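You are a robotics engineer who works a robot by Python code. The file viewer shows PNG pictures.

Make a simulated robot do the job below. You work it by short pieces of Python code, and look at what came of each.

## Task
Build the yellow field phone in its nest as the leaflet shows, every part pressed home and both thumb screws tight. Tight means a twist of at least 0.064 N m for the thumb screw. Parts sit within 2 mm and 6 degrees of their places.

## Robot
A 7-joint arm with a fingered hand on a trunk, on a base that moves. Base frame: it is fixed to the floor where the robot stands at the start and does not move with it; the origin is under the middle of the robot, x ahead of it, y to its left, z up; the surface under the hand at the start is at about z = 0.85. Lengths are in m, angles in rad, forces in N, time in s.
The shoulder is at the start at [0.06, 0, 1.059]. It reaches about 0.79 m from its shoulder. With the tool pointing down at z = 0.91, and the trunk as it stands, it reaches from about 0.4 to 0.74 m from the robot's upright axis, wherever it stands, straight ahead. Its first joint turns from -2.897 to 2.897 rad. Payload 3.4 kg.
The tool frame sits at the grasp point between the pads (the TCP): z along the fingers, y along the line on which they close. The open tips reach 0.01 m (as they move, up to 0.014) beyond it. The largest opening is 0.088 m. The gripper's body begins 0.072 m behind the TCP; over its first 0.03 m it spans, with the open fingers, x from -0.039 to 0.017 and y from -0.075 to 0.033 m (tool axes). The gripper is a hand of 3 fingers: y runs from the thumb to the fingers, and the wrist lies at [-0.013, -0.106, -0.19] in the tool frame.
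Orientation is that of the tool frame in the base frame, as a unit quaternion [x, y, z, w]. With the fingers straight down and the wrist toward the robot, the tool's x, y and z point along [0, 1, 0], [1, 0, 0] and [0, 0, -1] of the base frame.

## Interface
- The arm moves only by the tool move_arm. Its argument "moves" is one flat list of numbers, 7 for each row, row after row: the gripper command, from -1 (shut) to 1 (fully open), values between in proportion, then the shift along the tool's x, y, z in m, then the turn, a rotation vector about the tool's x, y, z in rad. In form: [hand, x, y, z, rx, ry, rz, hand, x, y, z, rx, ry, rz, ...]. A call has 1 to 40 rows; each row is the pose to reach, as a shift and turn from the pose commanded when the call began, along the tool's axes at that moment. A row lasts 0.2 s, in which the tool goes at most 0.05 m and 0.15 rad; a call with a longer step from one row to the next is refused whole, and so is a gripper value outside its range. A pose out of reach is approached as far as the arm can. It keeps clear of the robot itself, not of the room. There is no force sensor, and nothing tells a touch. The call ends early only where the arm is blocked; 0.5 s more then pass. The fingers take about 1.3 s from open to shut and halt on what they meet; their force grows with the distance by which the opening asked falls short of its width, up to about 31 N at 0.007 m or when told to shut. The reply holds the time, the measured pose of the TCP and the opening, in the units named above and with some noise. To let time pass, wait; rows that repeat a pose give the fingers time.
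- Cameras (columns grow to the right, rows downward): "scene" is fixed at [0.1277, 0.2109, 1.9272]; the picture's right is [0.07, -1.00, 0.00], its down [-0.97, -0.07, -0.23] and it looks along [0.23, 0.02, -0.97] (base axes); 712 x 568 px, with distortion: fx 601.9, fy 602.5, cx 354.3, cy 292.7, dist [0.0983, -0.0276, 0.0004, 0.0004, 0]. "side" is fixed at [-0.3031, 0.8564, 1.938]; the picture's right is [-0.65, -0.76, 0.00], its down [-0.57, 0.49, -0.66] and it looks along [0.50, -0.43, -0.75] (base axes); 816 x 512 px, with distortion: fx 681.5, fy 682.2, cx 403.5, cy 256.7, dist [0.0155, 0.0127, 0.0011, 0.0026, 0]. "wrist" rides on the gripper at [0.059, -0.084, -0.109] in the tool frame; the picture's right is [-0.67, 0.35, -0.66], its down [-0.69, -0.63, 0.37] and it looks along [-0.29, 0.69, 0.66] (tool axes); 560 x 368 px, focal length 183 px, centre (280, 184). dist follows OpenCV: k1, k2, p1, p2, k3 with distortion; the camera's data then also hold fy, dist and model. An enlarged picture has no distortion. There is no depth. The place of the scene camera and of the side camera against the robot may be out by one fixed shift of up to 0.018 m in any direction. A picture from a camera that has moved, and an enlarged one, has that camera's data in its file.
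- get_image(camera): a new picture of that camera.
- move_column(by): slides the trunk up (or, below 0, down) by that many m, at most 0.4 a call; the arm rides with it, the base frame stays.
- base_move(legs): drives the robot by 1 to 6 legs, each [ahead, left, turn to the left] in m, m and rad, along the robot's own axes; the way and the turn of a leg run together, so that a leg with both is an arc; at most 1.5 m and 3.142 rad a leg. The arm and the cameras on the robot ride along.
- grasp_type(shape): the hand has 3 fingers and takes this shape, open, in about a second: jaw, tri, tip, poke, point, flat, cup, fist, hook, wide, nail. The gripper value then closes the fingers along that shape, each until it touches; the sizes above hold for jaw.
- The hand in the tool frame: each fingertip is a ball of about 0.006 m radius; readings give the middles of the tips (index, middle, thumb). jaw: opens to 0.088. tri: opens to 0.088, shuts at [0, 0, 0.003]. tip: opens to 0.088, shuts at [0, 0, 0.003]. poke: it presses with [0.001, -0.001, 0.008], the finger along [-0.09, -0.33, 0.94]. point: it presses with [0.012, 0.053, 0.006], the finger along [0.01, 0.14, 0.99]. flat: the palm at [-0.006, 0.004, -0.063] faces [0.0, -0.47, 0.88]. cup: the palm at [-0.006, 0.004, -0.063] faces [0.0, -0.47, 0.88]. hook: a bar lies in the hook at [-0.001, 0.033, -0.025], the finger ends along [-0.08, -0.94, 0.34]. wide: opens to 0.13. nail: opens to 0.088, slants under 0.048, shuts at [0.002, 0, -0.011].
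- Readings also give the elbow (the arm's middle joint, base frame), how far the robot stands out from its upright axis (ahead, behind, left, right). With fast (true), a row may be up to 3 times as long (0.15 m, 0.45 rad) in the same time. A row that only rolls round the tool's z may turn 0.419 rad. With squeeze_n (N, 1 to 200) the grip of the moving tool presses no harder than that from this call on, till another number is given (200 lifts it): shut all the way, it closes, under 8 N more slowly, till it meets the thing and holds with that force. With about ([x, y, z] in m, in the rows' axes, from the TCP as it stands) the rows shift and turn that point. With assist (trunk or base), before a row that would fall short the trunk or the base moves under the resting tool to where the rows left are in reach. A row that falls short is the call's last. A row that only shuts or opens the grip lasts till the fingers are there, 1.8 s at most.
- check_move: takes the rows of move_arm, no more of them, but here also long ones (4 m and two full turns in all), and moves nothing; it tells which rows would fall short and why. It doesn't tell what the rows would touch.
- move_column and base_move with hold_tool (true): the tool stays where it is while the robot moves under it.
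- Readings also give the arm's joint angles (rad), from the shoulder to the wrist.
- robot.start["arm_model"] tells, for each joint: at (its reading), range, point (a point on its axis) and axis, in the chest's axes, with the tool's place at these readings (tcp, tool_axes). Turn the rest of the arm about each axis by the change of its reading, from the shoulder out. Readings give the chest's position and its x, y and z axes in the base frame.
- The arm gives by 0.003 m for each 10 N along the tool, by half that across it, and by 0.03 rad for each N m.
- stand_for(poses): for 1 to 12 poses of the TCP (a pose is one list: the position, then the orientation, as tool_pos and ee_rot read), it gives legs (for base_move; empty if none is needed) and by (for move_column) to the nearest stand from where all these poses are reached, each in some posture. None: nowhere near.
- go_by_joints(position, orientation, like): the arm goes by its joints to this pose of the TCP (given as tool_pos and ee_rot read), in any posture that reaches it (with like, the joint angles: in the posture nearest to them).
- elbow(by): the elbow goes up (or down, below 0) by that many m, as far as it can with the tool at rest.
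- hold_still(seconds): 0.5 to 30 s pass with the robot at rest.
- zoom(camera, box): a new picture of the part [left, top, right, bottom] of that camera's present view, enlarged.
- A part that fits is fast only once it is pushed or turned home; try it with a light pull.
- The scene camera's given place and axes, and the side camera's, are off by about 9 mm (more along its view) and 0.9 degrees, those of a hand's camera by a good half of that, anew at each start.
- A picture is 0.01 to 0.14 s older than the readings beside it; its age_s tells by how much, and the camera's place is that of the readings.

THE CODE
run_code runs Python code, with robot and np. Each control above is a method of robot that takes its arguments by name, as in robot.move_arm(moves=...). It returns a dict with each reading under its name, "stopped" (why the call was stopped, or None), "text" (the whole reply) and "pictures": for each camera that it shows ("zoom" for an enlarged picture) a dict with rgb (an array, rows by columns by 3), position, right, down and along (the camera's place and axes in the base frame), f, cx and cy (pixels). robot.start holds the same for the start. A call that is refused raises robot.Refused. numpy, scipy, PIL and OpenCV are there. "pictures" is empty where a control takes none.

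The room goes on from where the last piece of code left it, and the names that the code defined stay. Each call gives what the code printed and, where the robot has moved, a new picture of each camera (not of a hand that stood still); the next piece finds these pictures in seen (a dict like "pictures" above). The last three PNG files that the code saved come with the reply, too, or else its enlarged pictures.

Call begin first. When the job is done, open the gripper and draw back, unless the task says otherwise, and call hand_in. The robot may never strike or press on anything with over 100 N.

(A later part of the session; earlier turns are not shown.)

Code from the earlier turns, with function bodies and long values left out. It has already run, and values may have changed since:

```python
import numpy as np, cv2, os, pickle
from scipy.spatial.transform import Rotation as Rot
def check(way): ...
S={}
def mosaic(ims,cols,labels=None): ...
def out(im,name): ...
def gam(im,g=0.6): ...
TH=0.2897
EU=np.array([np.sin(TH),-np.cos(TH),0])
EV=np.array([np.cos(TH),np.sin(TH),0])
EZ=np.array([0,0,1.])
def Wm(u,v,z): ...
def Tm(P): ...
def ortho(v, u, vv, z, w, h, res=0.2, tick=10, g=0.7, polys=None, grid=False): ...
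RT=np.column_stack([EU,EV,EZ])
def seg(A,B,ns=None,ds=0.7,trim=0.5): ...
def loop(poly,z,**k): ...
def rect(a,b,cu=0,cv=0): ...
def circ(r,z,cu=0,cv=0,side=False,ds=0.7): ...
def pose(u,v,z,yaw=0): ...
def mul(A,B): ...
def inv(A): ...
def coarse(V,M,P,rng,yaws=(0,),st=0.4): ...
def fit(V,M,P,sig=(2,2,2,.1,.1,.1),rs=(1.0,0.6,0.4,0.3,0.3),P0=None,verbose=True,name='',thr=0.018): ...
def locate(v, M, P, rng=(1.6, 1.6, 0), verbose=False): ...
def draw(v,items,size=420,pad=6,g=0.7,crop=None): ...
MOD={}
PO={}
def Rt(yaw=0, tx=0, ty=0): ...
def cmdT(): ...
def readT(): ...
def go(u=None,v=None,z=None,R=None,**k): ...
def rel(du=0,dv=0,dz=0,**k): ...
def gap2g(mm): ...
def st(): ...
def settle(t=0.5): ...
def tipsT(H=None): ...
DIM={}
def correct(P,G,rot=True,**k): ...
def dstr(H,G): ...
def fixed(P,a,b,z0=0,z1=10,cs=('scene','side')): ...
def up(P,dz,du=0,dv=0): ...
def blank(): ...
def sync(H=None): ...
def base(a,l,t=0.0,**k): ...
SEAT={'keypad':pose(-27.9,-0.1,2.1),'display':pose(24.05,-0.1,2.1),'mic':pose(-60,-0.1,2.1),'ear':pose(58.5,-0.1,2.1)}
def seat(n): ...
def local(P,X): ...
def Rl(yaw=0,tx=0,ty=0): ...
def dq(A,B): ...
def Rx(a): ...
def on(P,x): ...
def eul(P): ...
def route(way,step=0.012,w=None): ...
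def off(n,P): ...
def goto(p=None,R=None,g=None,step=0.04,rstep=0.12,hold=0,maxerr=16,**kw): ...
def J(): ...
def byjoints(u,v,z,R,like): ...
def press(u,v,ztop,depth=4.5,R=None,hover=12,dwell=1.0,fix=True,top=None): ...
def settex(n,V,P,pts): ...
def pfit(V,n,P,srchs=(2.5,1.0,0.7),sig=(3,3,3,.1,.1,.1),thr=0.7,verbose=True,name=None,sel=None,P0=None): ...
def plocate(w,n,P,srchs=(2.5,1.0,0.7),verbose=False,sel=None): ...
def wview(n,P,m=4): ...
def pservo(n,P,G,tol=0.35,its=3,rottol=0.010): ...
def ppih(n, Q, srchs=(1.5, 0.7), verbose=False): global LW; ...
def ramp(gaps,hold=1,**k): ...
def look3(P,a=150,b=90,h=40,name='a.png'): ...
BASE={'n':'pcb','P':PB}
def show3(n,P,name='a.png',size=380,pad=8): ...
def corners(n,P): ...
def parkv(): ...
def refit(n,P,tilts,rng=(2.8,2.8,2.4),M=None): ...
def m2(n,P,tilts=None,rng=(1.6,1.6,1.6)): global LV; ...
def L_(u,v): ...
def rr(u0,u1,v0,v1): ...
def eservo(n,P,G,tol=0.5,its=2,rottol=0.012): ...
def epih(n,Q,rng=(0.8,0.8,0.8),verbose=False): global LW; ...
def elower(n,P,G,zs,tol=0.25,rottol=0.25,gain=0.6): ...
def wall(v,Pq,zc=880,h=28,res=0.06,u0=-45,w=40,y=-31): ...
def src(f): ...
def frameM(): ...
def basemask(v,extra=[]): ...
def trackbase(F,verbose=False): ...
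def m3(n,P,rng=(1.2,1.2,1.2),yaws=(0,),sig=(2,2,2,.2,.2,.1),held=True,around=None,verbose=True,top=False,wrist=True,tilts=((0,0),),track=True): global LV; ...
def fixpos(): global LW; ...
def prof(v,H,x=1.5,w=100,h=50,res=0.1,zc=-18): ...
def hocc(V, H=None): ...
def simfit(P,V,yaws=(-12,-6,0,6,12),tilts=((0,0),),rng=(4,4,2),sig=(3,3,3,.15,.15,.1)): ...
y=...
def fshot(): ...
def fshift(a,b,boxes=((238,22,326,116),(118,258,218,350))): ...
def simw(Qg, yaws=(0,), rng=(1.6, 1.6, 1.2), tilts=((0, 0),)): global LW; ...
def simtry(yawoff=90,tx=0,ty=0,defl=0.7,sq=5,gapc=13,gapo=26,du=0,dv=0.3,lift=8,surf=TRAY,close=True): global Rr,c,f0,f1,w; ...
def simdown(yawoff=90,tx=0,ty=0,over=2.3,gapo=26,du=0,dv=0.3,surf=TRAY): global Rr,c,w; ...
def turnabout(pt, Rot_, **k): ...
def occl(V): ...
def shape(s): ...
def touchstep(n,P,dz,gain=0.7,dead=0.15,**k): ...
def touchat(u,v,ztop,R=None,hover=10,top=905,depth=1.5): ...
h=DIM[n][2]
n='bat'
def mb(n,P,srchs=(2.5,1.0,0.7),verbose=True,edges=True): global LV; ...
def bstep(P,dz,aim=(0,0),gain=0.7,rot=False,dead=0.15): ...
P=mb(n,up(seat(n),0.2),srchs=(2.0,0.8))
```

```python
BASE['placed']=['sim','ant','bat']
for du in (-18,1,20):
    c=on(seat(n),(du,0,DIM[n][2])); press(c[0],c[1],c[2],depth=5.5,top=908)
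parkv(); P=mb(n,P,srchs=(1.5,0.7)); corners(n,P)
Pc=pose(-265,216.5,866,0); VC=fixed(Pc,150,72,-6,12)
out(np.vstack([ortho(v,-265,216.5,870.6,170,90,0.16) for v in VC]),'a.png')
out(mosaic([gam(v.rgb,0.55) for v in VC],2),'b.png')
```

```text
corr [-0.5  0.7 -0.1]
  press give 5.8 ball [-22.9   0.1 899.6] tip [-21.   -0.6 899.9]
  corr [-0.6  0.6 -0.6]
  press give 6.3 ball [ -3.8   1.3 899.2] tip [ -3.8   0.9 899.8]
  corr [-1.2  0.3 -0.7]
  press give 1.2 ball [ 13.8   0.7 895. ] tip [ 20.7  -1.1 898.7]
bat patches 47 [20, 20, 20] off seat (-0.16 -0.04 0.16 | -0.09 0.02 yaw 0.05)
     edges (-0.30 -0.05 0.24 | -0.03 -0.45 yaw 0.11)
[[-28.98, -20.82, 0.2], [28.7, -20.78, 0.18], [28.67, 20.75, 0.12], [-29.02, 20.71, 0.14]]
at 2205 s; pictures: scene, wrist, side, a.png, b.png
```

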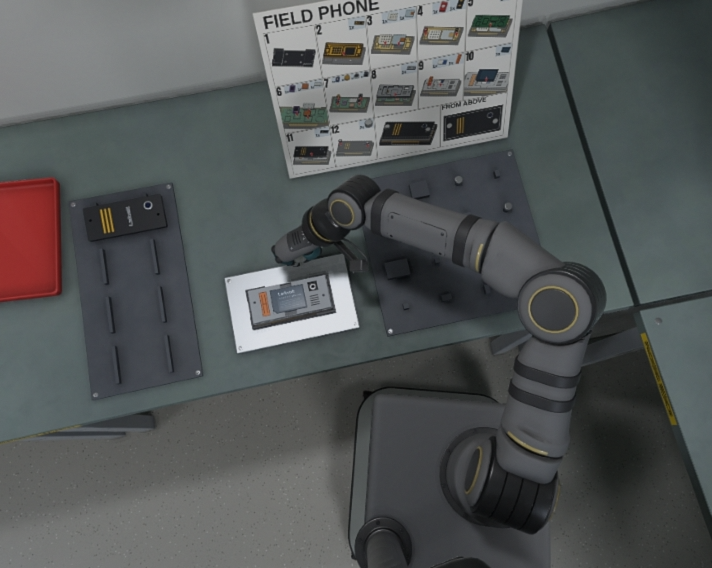

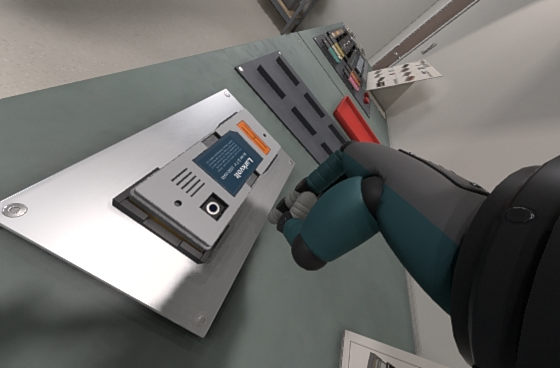

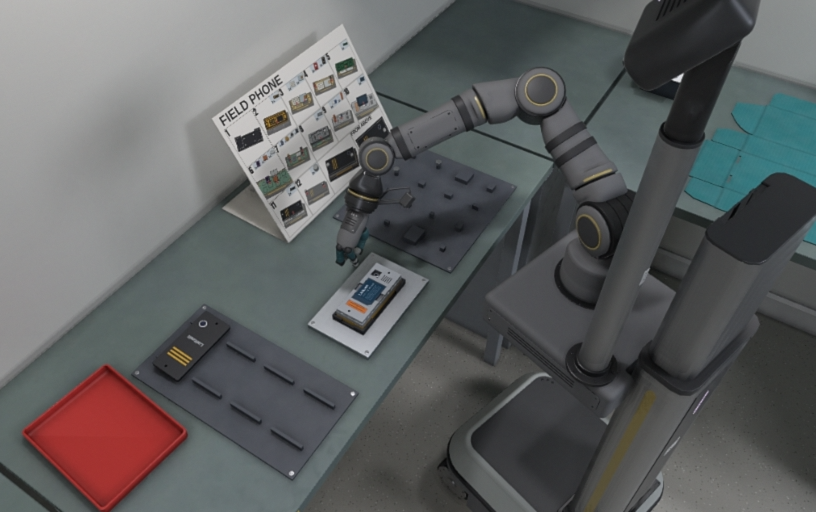

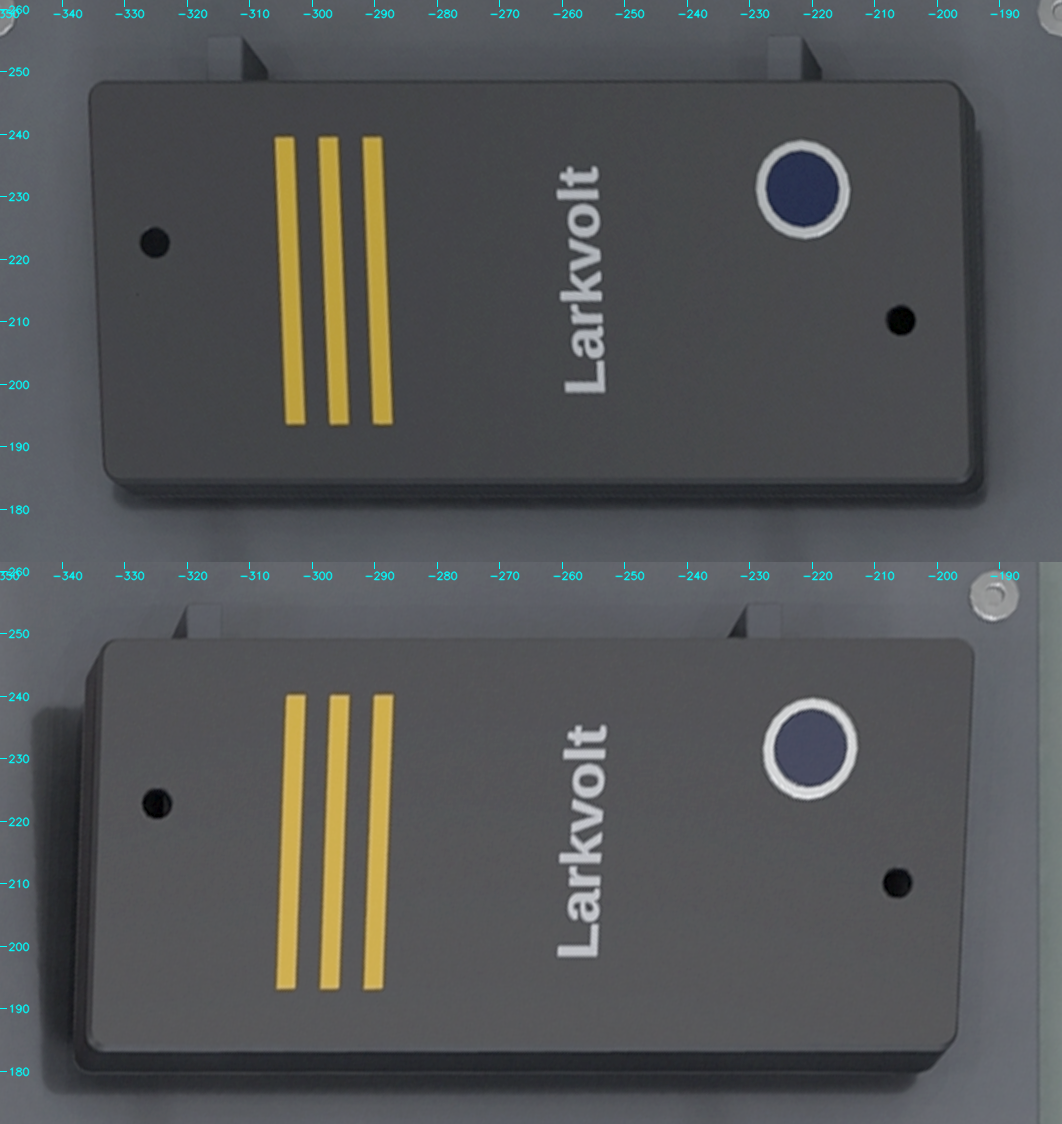

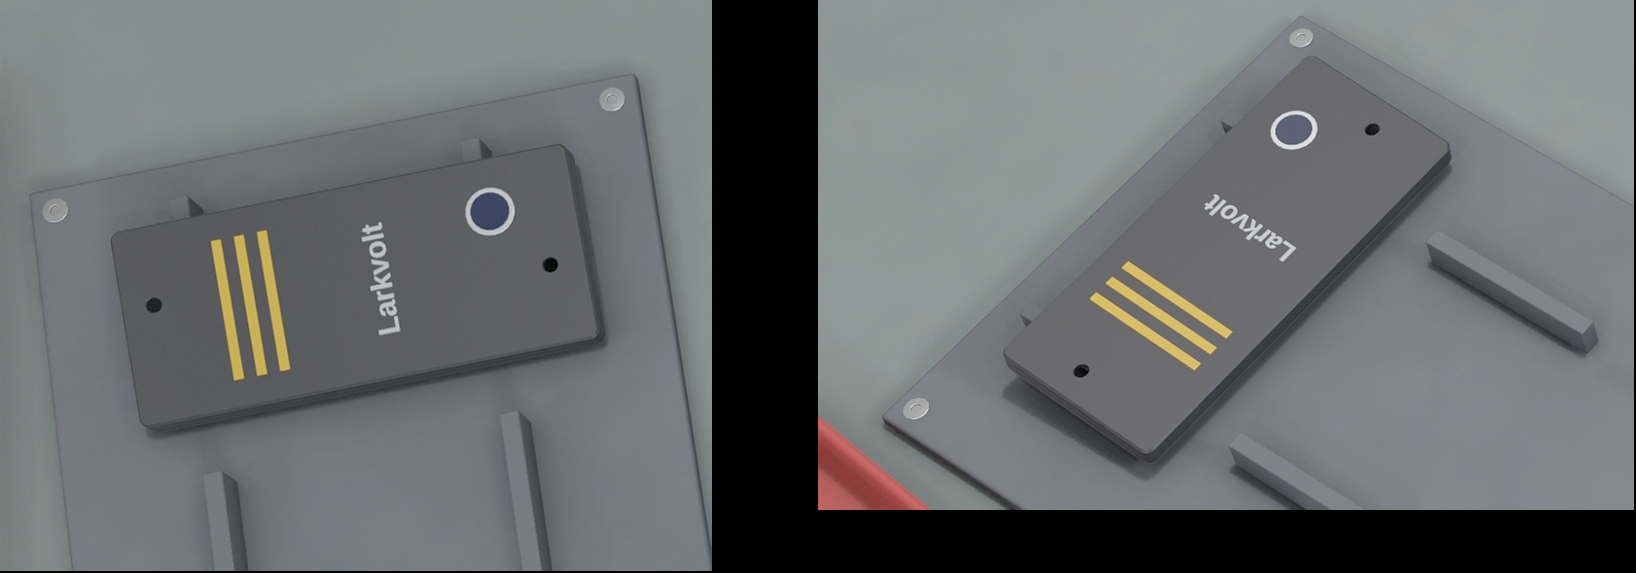

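```python
n='cover'; Hc=7.0
top=sum([loop(rect(3.0,44,x,0),Hc) for x in (-38.4,-31.4,-24.4)],[])+circ(7.5,Hc,44,14)+circ(6.0,Hc,44,14)+circ(2.3,Hc,-60.05,6.05)+circ(2.3,Hc,58.95,-5.95)
Pc=(Rx(6.9),np.array([-264.9,216.4,870.6])-Rx(6.9)@np.array([0,0,Hc]))
Pc=fit(VC,np.array(top),coarse(VC,np.array(top),Pc,(1.2,1.2,0.8)),name='top marks')
def featfit(V,M,P,name):
    Q=fit(V,np.array(M),P,sig=(1,1,.001,.0001,.0001,.0001),rs=(0.8,0.5,0.3),verbose=False); print(name,local(P,Q[1]).round(2))
for x in (-38.4,-31.4,-24.4): featfit(VC,loop(rect(3.0,44,x,0),Hc),Pc,'stripe')
featfit(VC,circ(7.5,Hc,44,14)+circ(6.0,Hc,44,14),Pc,'lens'); featfit(VC,circ(2.3,Hc,-60.05,6.05),Pc,'h1'); featfit(VC,circ(2.3,Hc,58.95,-5.95),Pc,'h2')
def pview(v,P,c,ex,ey,w,h,res,g=0.6,tick=5):
    R=RT@P[0]; ex=np.array(ex,float); ey=np.array(ey,float); c=np.array(c,float); im=gam(v.plane(Wm(*on(P,c)),R@ex,R@ey,w/1000,h/1000,res/1000),g); a0=c@ex; b0=c@ey
    for a in np.arange(np.ceil((a0-w/2)/tick)*tick,a0+w/2,tick):
        x=int(im.shape[1]/2+(a-a0)/res); cv2.line(im,(x,0),(x,7),(0,255,255),1); cv2.putText(im,'%g'%a,(x-8,18),cv2.FONT_HERSHEY_SIMPLEX,0.35,(0,255,255),1)
    for b in np.arange(np.ceil((b0-h/2)/tick)*tick,b0+h/2,tick):
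        y=int(im.shape[0]/2-(b-b0)/res); cv2.line(im,(0,y),(7,y),(0,255,255),1); cv2.putText(im,'%g'%b,(9,y+4),cv2.FONT_HERSHEY_SIMPLEX,0.35,(0,255,255),1)
    return im
out(np.vstack([pview(v,Pc,(0,0,Hc),(1,0,0),(0,1,0),156,76,0.14) for v in VC]),'a.png')
out(np.vstack([pview(VC[1],Pc,(-50,-31,3),(1,0,0),(0,0,1),50,16,0.05,tick=1,g=0.45),pview(VC[1],Pc,(-70,15,3),(0,-1,0),(0,0,1),50,16,0.05,tick=1,g=0.45),pview(VC[0],Pc,(50,-31,3),(1,0,0),(0,0,1),50,16,0.05,tick=1,g=0.45)]),'b.png')
```

```text
top marks (-265.08 217.15 863.83 | 6.23 0.00 yaw 0.06) ['scene 470/538 0.06', 'side 492/538 0.05'] sd [0.01 0.05 0.04]
stripe [-0.    0.09 -0.01]
stripe [-0.01  0.08 -0.01]
stripe [-0.01  0.05 -0.01]
lens [ 0.07  0.02 -0.  ]
h1 [ 0.21 -0.14  0.02]
h2 [ 0.09 -0.18  0.02]
at 2205 s; pictures: a.png, b.png
```

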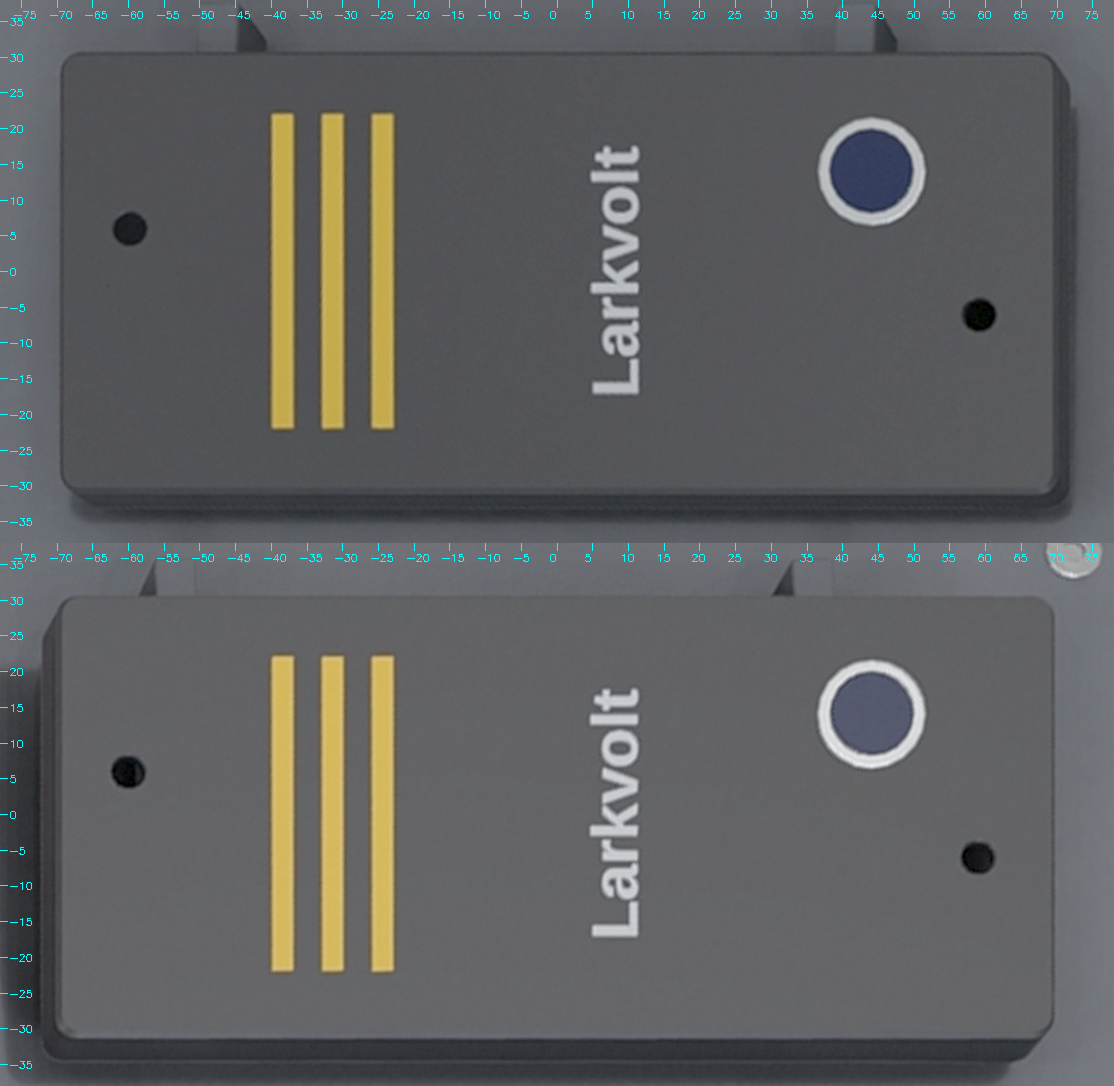

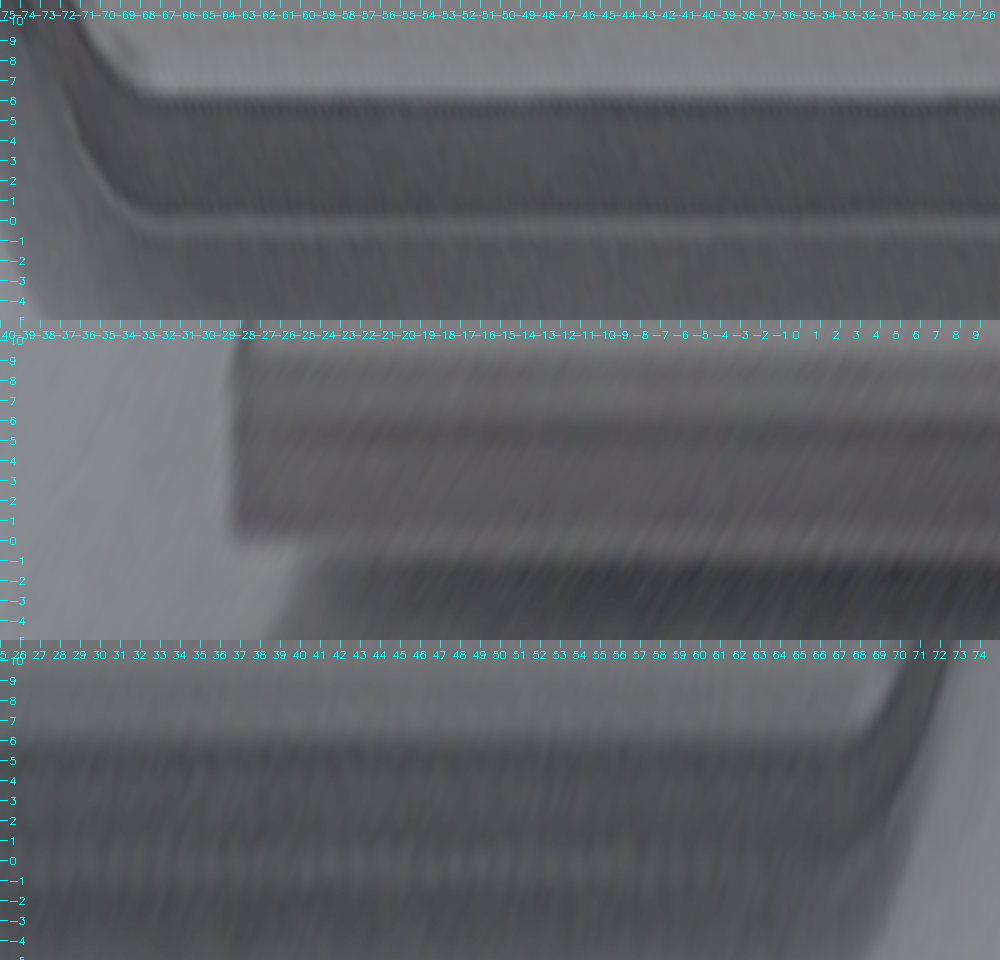

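```python
Mt=np.array(top); Mt[:,:2]+=[-0.15,0.15]; Mt[-40:,:2]+=[0.15,-0.15]
Pc=fit(VC,Mt,(Pc[0],on(Pc,(0.15,-0.15,0))),name='cover'); PO['cover']=Pc; DIM['cover']=np.array([140,62,7.0])
outl=[]
for a,b,N in (((-66,-31),(66,-31),(0,-1,0)),((70,-27),(70,27),(1,0,0)),((66,31),(-66,31),(0,1,0)),((-70,27),(-70,-27),(-1,0,0))):
    N=np.array(N,float)
    outl+=seg((*a,6.25),(*b,6.25),[N+[0,0,0.1]],ds=2.0)+seg((*a,0.2),(*b,0.2),[N+[0,0,0.1]],ds=2.0)
    outl+=seg((*(np.array(a)-0.3*N[:2]),6.8),(*(np.array(b)-0.3*N[:2]),6.8),[-N+[0,0,0.1]],ds=2.0)
MOD['cover']=np.vstack([Mt,np.array(outl)]); MARKS=Mt; SEAT['cover']=pose(0,0,8.9)
Pq=fit(VC,np.array(outl),Pc,rs=(0.6,0.4,0.3),name='outline')
out(mosaic([draw(v,[(MOD['cover'][::2],Pc)],size=700,pad=4) for v in VC],2),'a.png')
r=S['r']; print([k for k in r if k not in('pictures','text')]); print(r['text'][-700:])
print('TH',np.degrees(TH),'axis',Tm(np.array([0.04,0.003,0])),'shoulder',Tm(np.array([0.1,0.003,1.059])))
Rr=Pc[0]@Rl(0,-0.9); cc=on(Pc,(0,0,4.0))-Rr@np.array([0,0,3.4]); print(cc)
def pq(u,v,z,R): return [float(x) for x in Wm(u,v,z)]+[float(x) for x in Rot.from_matrix(R).as_quat()]
print(robot.stand_for(poses=[pq(*cc,RT@Rr),pq(cc[0],cc[1],930,RT@Rr),pq(0,0,895,Rt(0)),pq(0,0,930,Rt(0))])['text'])
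print(Wm(*cc),Wm(-100,-110,850),Wm(100,-110,850))
```

```text
cover (-264.93 217.03 863.82 | 6.21 0.01 yaw 0.05) ['scene 493/538 0.06', 'side 497/538 0.05'] sd [0.01 0.04 0.04]
outline (-265.30 217.16 864.10 | 6.59 -0.70 yaw -0.34) ['scene 127/273 0.12', 'side 199/273 0.07'] sd [0.04 0.07 0.1 ]
['stopped', 'time_s', 'tool_pos', 'ee_rot', 'finger_gap', 'shape', 'fingertips', 'joint angles', 'elbow', 'trunk travel left (down, up)', 'robot x, y, heading', 'stands out', 'chest position', 'chest axes']
time_s: 2205.3
tool_pos: [0.4202, 0.3395, 0.9149]
ee_rot: [-0.143, 0.99, 0.0, 0.0]
finger_gap: 0.0
shape: poke
fingertips: [[0.0024, -0.0026, 0.0016], [-0.0073, -0.003, -0.0394], [0.0045, -0.0029, -0.0342]]
joint angles: [0.255, 0.976, 1.204, 1.641, -0.389, 0.789, -1.011]
elbow: [0.3217, -0.0234, 1.1899]
trunk travel left (down, up): [-0.528, 0.062]
robot x, y, heading: [0.0398, 0.0032, 0.006]
stands out: [0.483, 0.267, 0.377, 0.28]
chest position: [0.0369, 0.0014, 1.0545]
chest axes: [[1.0, 0.0039, 0.0001], [-0.0039, 1.0, -0.0008], [-0.0001, 0.0008, 1.0]]
TH 16.59858732493995 axis [ 239.4229 -405.9091    0.    ] shoulder [ 256.5628 -348.4093 1059.    ]
[-264.9285  216.1796  871.1694]
legs: [[-0.075, 0.375, 0.0]]
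by: 0.0
[0.4921 0.664  0.8712] [0.2266 0.4128 0.85  ] [0.2838 0.2211 0.85  ]
at 2205 s; pictures: scene, wrist, side, a.png
```

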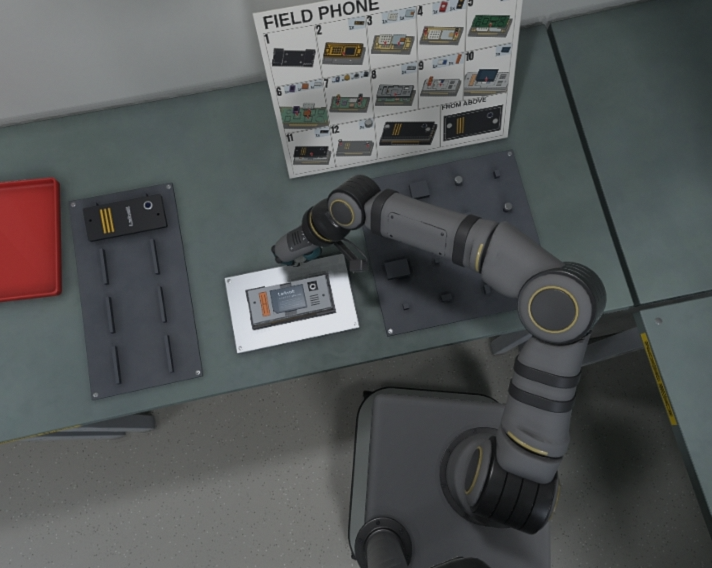

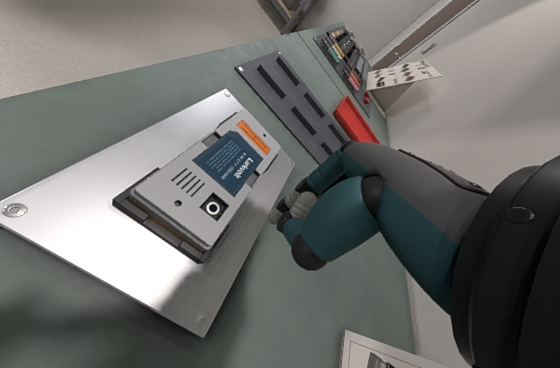

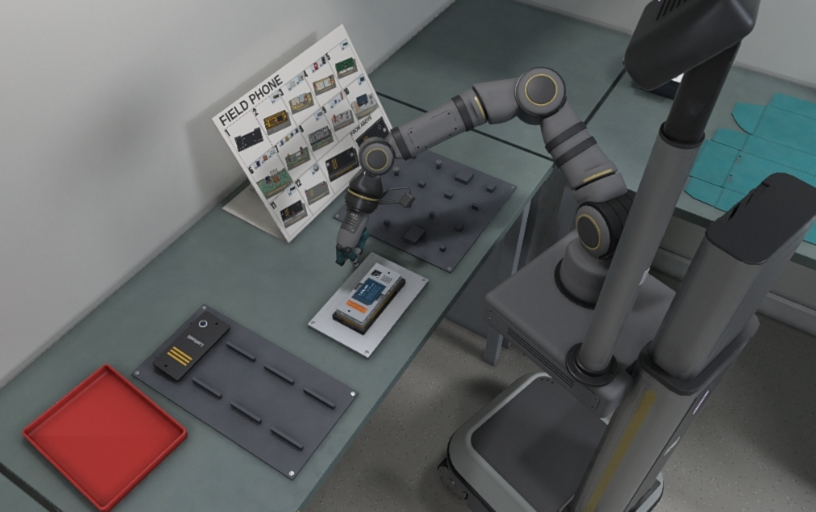

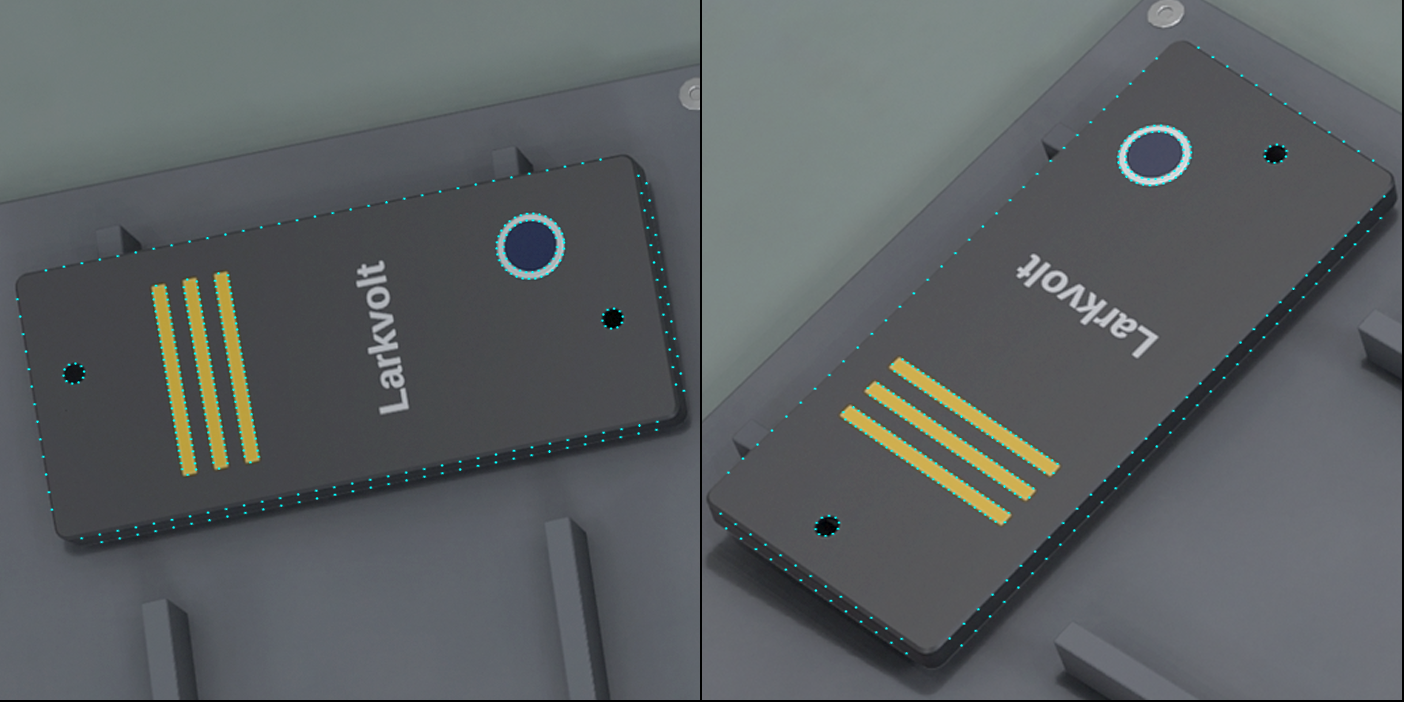

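```python
O=np.array(outl); O[:,6:12]=0; MOD['cover']=np.vstack([MARKS,O])
go(z=985,step=0.02); goto(g=1,hold=1,squeeze_n=30); shape('jaw'); shape('tri'); settle(); st()
byjoints(130,0,990,Rt(0),(-0.7,0.1,0,2.3,-0.5,0.4,0.6))
x,y,h=S['r']['robot x, y, heading']; base(-0.045-x,0.28-y,-h); st(); J()
```

```text
Traceback (most recent call last):
  File "code252", line 2, in <module>
    go(z=985,step=0.02); goto(g=1,hold=1,squeeze_n=30); shape('jaw'); shape('tri'); settle(); st()
    ~~^^^^^^^^^^^^^^^^^
  File "code12", line 11, in T
    def T(P): P=np.asarray(P)-O; return np.array([P@EU,P@EV,P@EZ])
                ~~~~~~~~~~~~~^~
ValueError: operands could not be broadcast together with shapes (3,) (546,12)
at 2205 s; pictures: none, as the robot has not moved
```

```python
O=S['cp']-(25*EU+55*EV+915*EZ)/1000; print(O)
print(Tm(S['cp']),Wm(*cc),Tm(np.array([0.04,0.003,0])))
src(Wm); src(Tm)
import types
names=set()
for k,f in list(globals().items()):
    if isinstance(f,types.FunctionType) and f.__module__ in (None,'__main__',globals().get('__name__')):
        def walk(c):
            for x in c.co_names: names.add(x)
            for x in c.co_consts:
                if isinstance(x,types.CodeType): walk(x)
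        walk(f.__code__)
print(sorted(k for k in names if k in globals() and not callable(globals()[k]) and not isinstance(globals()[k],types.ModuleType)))
```

```text
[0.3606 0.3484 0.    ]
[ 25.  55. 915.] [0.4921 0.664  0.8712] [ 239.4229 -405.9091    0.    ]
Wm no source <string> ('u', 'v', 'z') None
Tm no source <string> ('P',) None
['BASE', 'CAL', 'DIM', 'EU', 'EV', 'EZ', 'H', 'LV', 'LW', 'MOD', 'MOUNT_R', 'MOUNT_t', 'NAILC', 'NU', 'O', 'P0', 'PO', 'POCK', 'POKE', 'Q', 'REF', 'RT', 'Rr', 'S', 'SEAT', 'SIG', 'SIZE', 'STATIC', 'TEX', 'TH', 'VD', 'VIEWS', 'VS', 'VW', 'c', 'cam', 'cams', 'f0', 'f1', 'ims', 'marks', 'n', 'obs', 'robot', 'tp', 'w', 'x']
at 2205 s; pictures: none, as the robot has not moved
```

```python
O_KEEP=O.copy()
go(z=985,step=0.02); goto(g=1,hold=1,squeeze_n=30); shape('jaw'); shape('tri'); settle(); st()
byjoints(130,0,990,Rt(0),(-0.7,0.1,0,2.3,-0.5,0.4,0.6))
bx,by_,bh=S['r']['robot x, y, heading']; base(-0.045-bx,0.28-by_,-bh); st(); J()
print(check([(Wm(cc[0],cc[1],930),RT@Rr),(Wm(*cc),RT@Rr),(Wm(0,0,930),Rt(0)),(Wm(0,0,893),Rt(0))]))
```

```text
t 2209.3 cmd [ 25.  55. 985.] read-cmd [-0.9  0.1  0.5] gap 86.1 tips [[7.8, 48.5, 3.4], [-7.5, 50.0, 2.8], [-0.1, -49.8, 0.7]]
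joints [-0.567, -0.168, 0.145, 2.302, -0.545, 0.464, 0.859]
t 2212.8 cmd [130.   0. 990.] read-cmd [-1.4 -0.2  1. ] gap 86.1 tips [[7.8, 48.5, 3.4], [-7.5, 50.0, 2.8], [-0.1, -49.8, 0.7]]
base [-0.0496, 0.2786, -0.008]
t 2215.4 cmd [-159.51   -0.56  991.1 ] read-cmd [0. 0. 0.] gap 86.1 tips [[7.8, 48.5, 3.4], [-7.5, 50.0, 2.8], [-0.1, -49.8, 0.7]]
joints [-0.567, -0.166, 0.147, 2.302, -0.546, 0.464, 0.86]
every row is in reach
fingertips at the last pose, as now bent (base frame): [[0.405, 0.369, 0.889], [0.411, 0.356, 0.888], [0.313, 0.334, 0.891]]
at 2215 s; pictures: scene, wrist, side
```

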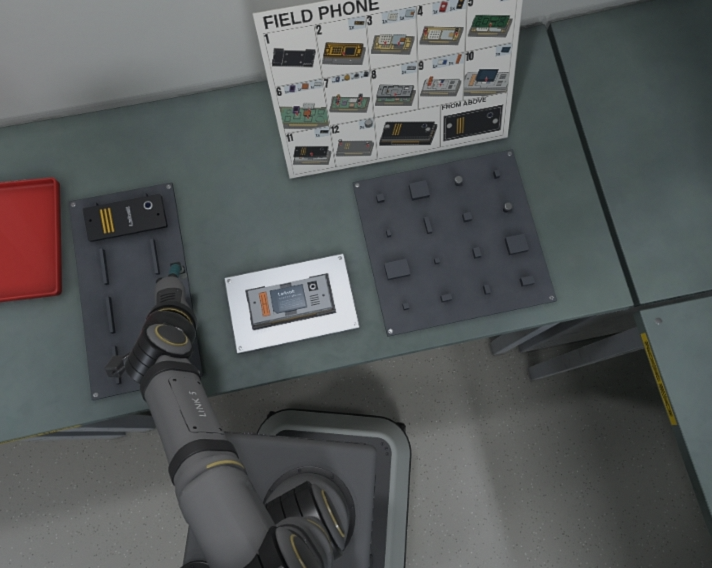

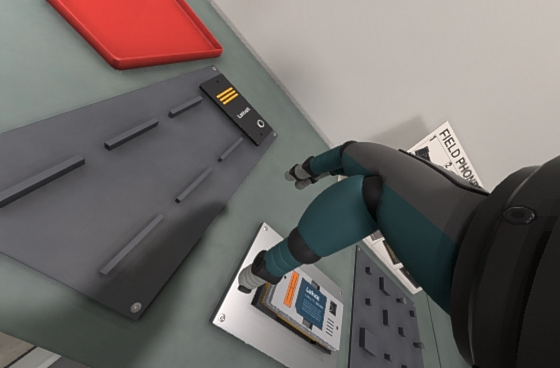

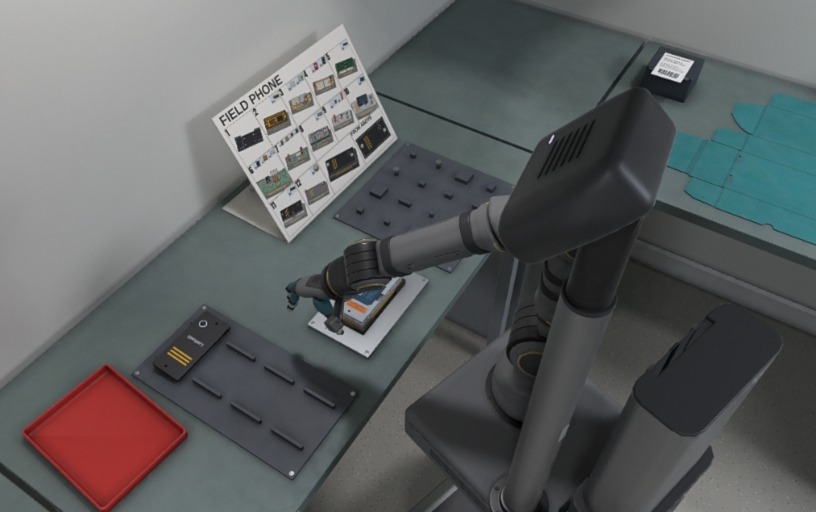

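```python
n='cover'; P=PO[n]; sync((Rl(0),Tm(S['cp'])))
ramp([76],hold=3)
route([((-230,120,970),Rt(0)),((cc[0],cc[1]-6,925),RT@Rr)],step=0.025); J(); st()
w=wview(n,P); H=locate(w,MOD[n],P,rng=(4.8,4.8,3.2),verbose=True); print(dstr(H,cmdT()))
out(draw(w,[(MOD[n][::2],P)],size=700,pad=4),'a.png')
```

```text
joints [-0.712, 0.731, 0.059, 1.363, -0.862, 0.473, 1.131]
t 2221.0 cmd [-264.93  210.18  925.  ] read-cmd [ 3.4  0.7 -0.6] gap 77.7 tips [[7.1, 39.5, 4.3], [-6.8, 43.9, 4.1], [-0.4, -45.4, 1.5]]
locate (-265.33 217.15 864.40 | 6.22 0.01 yaw 0.02) ['wrist 357/538 0.11'] sd [0.05 0.15 0.21]
d=[ 3.36  1.5  -0.22] rot(mrad)=[  3.3   1.5 -12.9]
at 2221 s; pictures: scene, wrist, side, a.png
```

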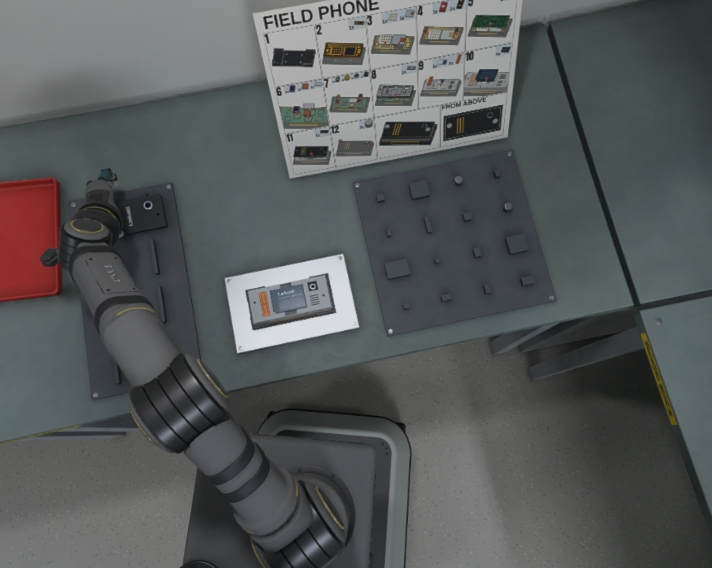

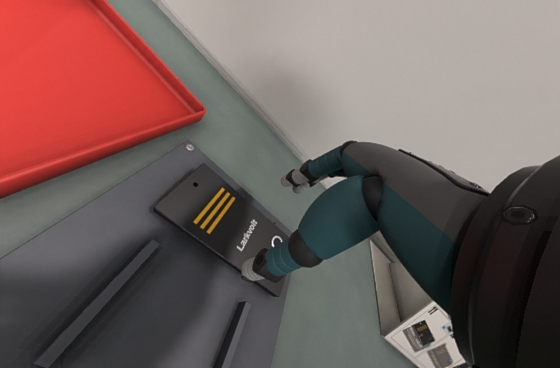

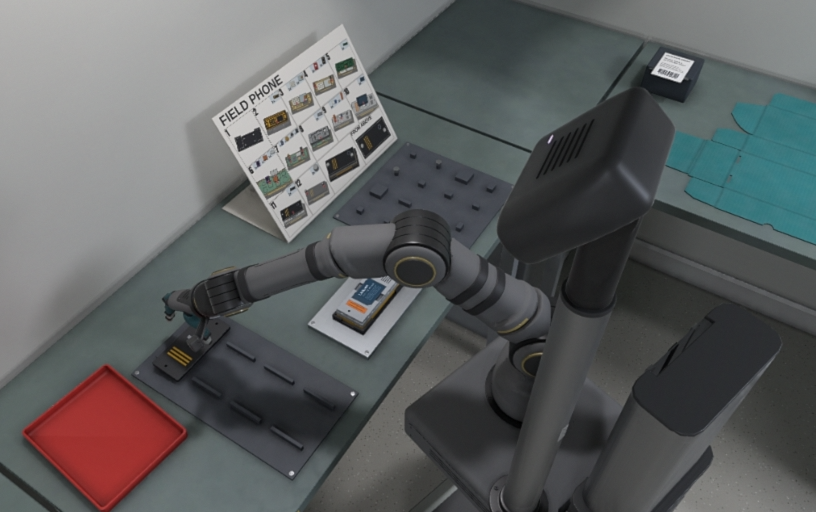

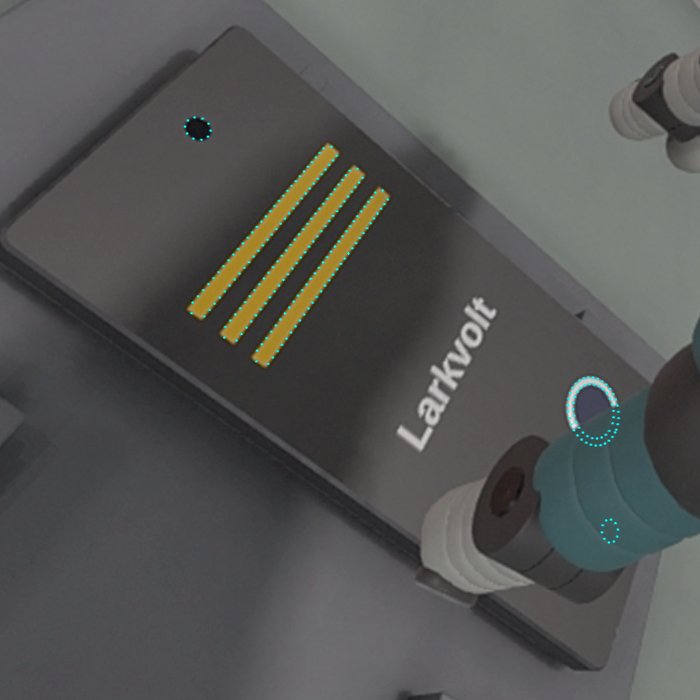

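```python
pts=[(x,y,7.0,9) for x in (-35,-28) for y in (-21,21)]+[(8,y,7.0,9) for y in (-14,-8,-2,4,10,15)]+[(44,14,7.0,18),(-60,6,7.0,8),(59,-6,7.0,8)]
settex('cover',VC,PO['cover'],pts)
ramp([82],hold=4); st()
Gh=(Rr,cc); hov=lambda d:(Rr,cc-Rr[:,2]*d)
correct(H,hov(22),step=0.01); w=pservo(n,P,hov(22),tol=0.8,its=2)
correct(w.H,hov(1),step=0.004); w=pservo(n,P,Gh,tol=0.45,its=3); st()
print('tips in part',[local(P,t).round(1).tolist() for t in tipsT(w.H)]); V=look3(P,150,100,25)
```

```text
t 2222.4 cmd [-264.93  210.18  925.  ] read-cmd [ 3.3  0.8 -0.7] gap 80.3 tips [[7.4, 45.7, 3.7], [-6.7, 46.8, 3.8], [0.2, -47.8, 1.6]]
servo 2 d=[-0.07 -0.07 -0.21] rot(mrad)=[ 2.1 -0.9  4.5] 11
servo 1 d=[ 0.4  -0.19  0.23] rot(mrad)=[ 0.9 -2.  -3.3] 11
t 2230.0 cmd [-268.21  214.5   871.34] read-cmd [ 3.4  1.8 -0.6] gap 80.3 tips [[7.4, 45.7, 3.7], [-6.7, 46.8, 3.8], [0.2, -47.8, 1.6]]
tips in part [[-6.9, 45.6, 4.7], [7.3, 46.6, 4.6], [0.1, -48.0, 5.3]]
at 2230 s; pictures: scene, wrist, side, a.png
```

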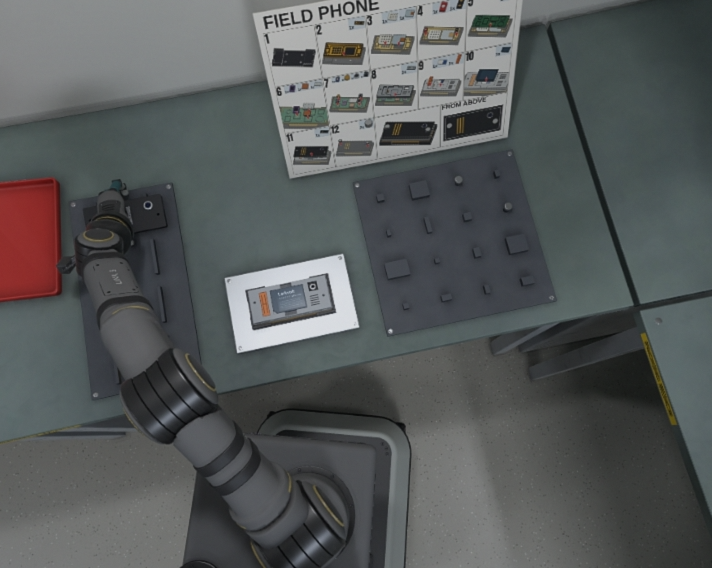

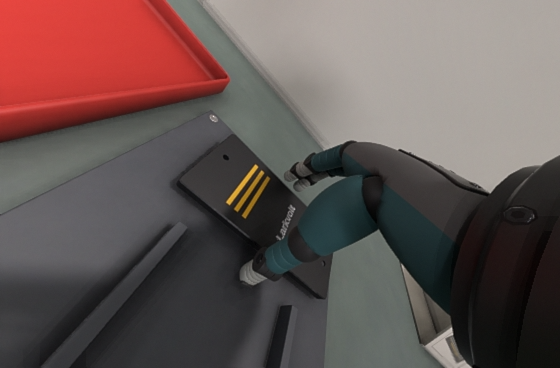

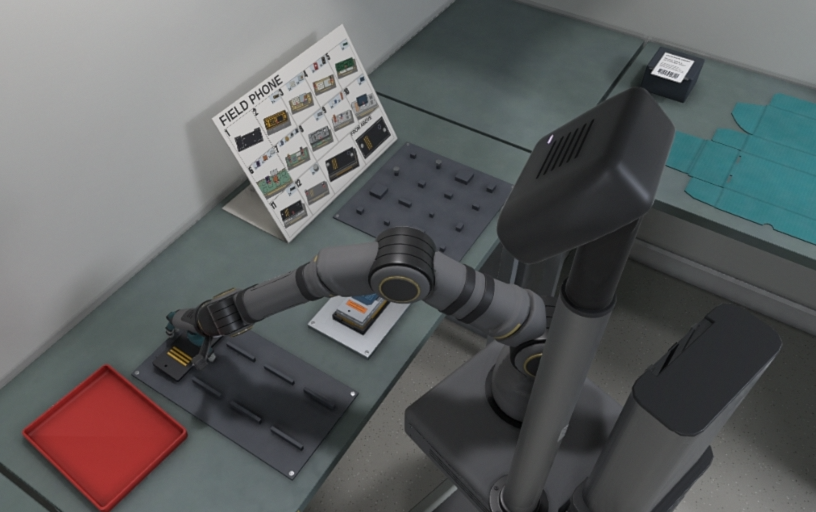

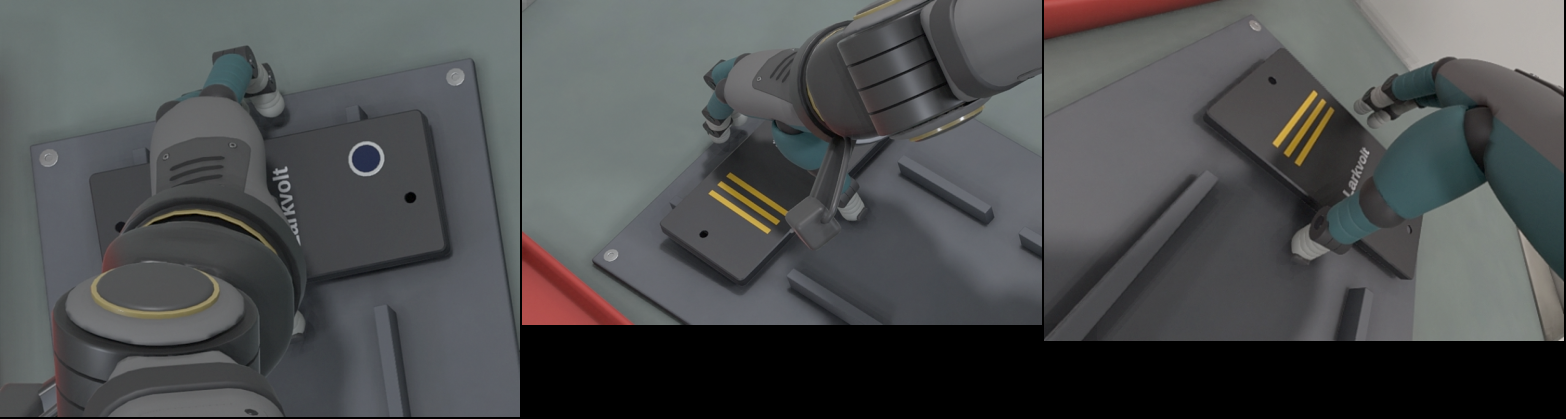

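```python
ramp([72,67],hold=3,squeeze_n=10); st()
w=wview(n,P); H=plocate(w,n,P); print('tips in part',[local(P,t).round(1).tolist() for t in tipsT(H)])
goto(g=gap2g(54),hold=4,squeeze_n=10); settle(); st()
Q=ppih(n,mul(inv(H),P),verbose=True); print(dq(mul(inv(H),P),Q)); print('tips in part',[local(Q,np.array(t)*1000).round(1).tolist() for t in S['r']['fingertips']]); blank()
```

```text
t 2232.2 cmd [-268.21  214.5   871.34] read-cmd [ 3.5  1.7 -0.6] gap 67.5 tips [[6.9, 39.8, 3.1], [-6.8, 40.3, 3.3], [0.5, -39.5, 2.8]]
tips in part [[-6.3, 39.0, 5.2], [7.4, 39.5, 5.0], [-0.2, -40.3, 4.1]]
t 2234.0 cmd [-268.21  214.5   871.34] read-cmd [ 3.4  1.8 -0.6] gap 60.8 tips [[7.2, 33.4, 4.6], [-6.9, 34.3, 4.4], [0.0, -35.7, 3.3]]
cover (-264.52 216.14 864.52 | 6.46 0.09 yaw -0.05) ['wrist 11/11 0.04'] sd [0.08 0.14 0.13] [0.19 0.15 0.11]
shift [ 0.03 -1.49 -0.16] turn [-0.2  0.1  0.2]
tips in part [[-6.7, 34.2, 3.3], [7.4, 35.0, 3.6], [0.4, -35.0, 3.7]]
at 2234 s; pictures: scene, wrist, side, a.png
```

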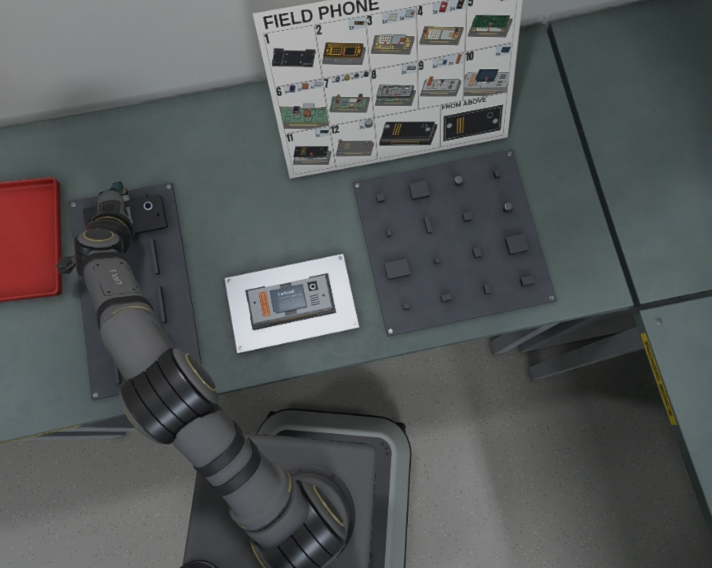

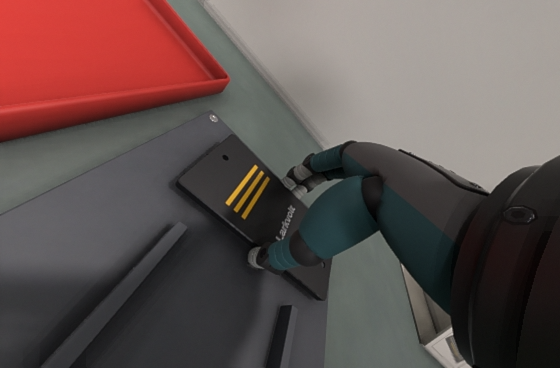

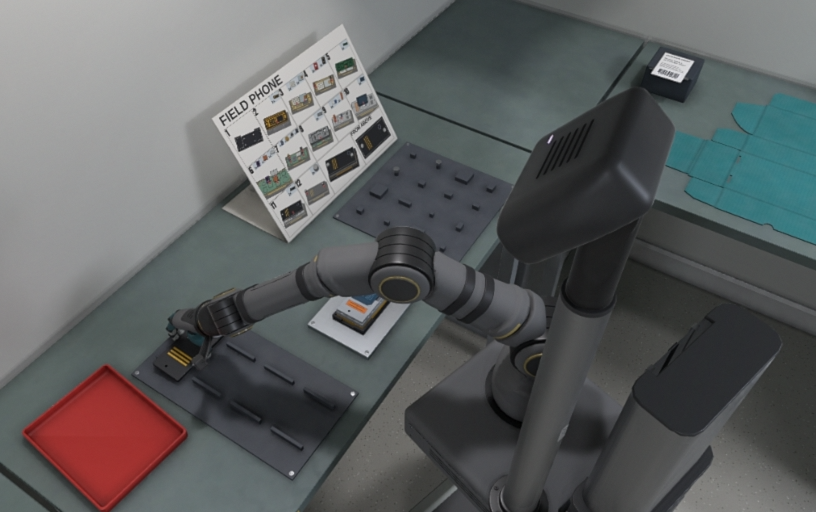

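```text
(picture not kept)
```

```python
rel(dz=4,step=0.002); settle(); Q1=ppih(n,Q); print(dq(Q,Q1)); 
rel(dz=7,step=0.003); settle(); Q1=ppih(n,Q1); print(dq(Q,Q1)); st()
go(R=Rt(0,-0.9),rstep=0.03); settle(); Q1=ppih(n,Q1); print(dq(Q,Q1))
for k in range(2): rel(6,4,2,step=0.012); rel(-6,-4,-2,step=0.012)
settle(3); Q2=ppih(n,Q1); print(dq(Q1,Q2)); st(); Q=Q2
print('tips in part',[local(Q,np.array(t)*1000).round(1).tolist() for t in S['r']['fingertips']])
P=pfit(occl(fixed(mul(readT(),Q),150,70,0,7)),n,mul(readT(),Q)); blank()
```

```text
shift [ 0.09 -0.05 -0.05] turn [-0.   1.1 -0.1]
shift [-0.35 -0.31 -0.24] turn [ 0.   0.8 -1.1]
t 2236.9 cmd [-268.21  214.5   882.34] read-cmd [ 3.   0.2 -0.5] gap 60.8 tips [[7.2, 33.4, 4.6], [-6.9, 34.3, 4.4], [-1.2, -35.6, 3.2]]
shift [ 0.09 -0.3  -0.14] turn [-0.1  0.3  0.6]
shift [-0.5  -0.12 -0.4 ] turn [ 0.5 -0.  -0.9]
t 2244.5 cmd [-268.21  214.5   882.34] read-cmd [ 3.1  0.8 -0.2] gap 57.6 tips [[7.2, 33.4, 4.6], [-7.7, 34.0, 3.5], [0.5, -35.8, 3.7]]
tips in part [[-7.0, 34.6, 3.0], [7.9, 35.1, 4.3], [-0.6, -34.6, 2.5]]
cover (-264.94 214.76 875.27 | -0.41 0.26 yaw -0.36) ['scene 6/6 0.02', 'side 4/4 0.03'] sd [0.05 0.06 0.09] [0.2  0.17 0.09]
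at 2244 s; pictures: scene, wrist, side, a.png
```

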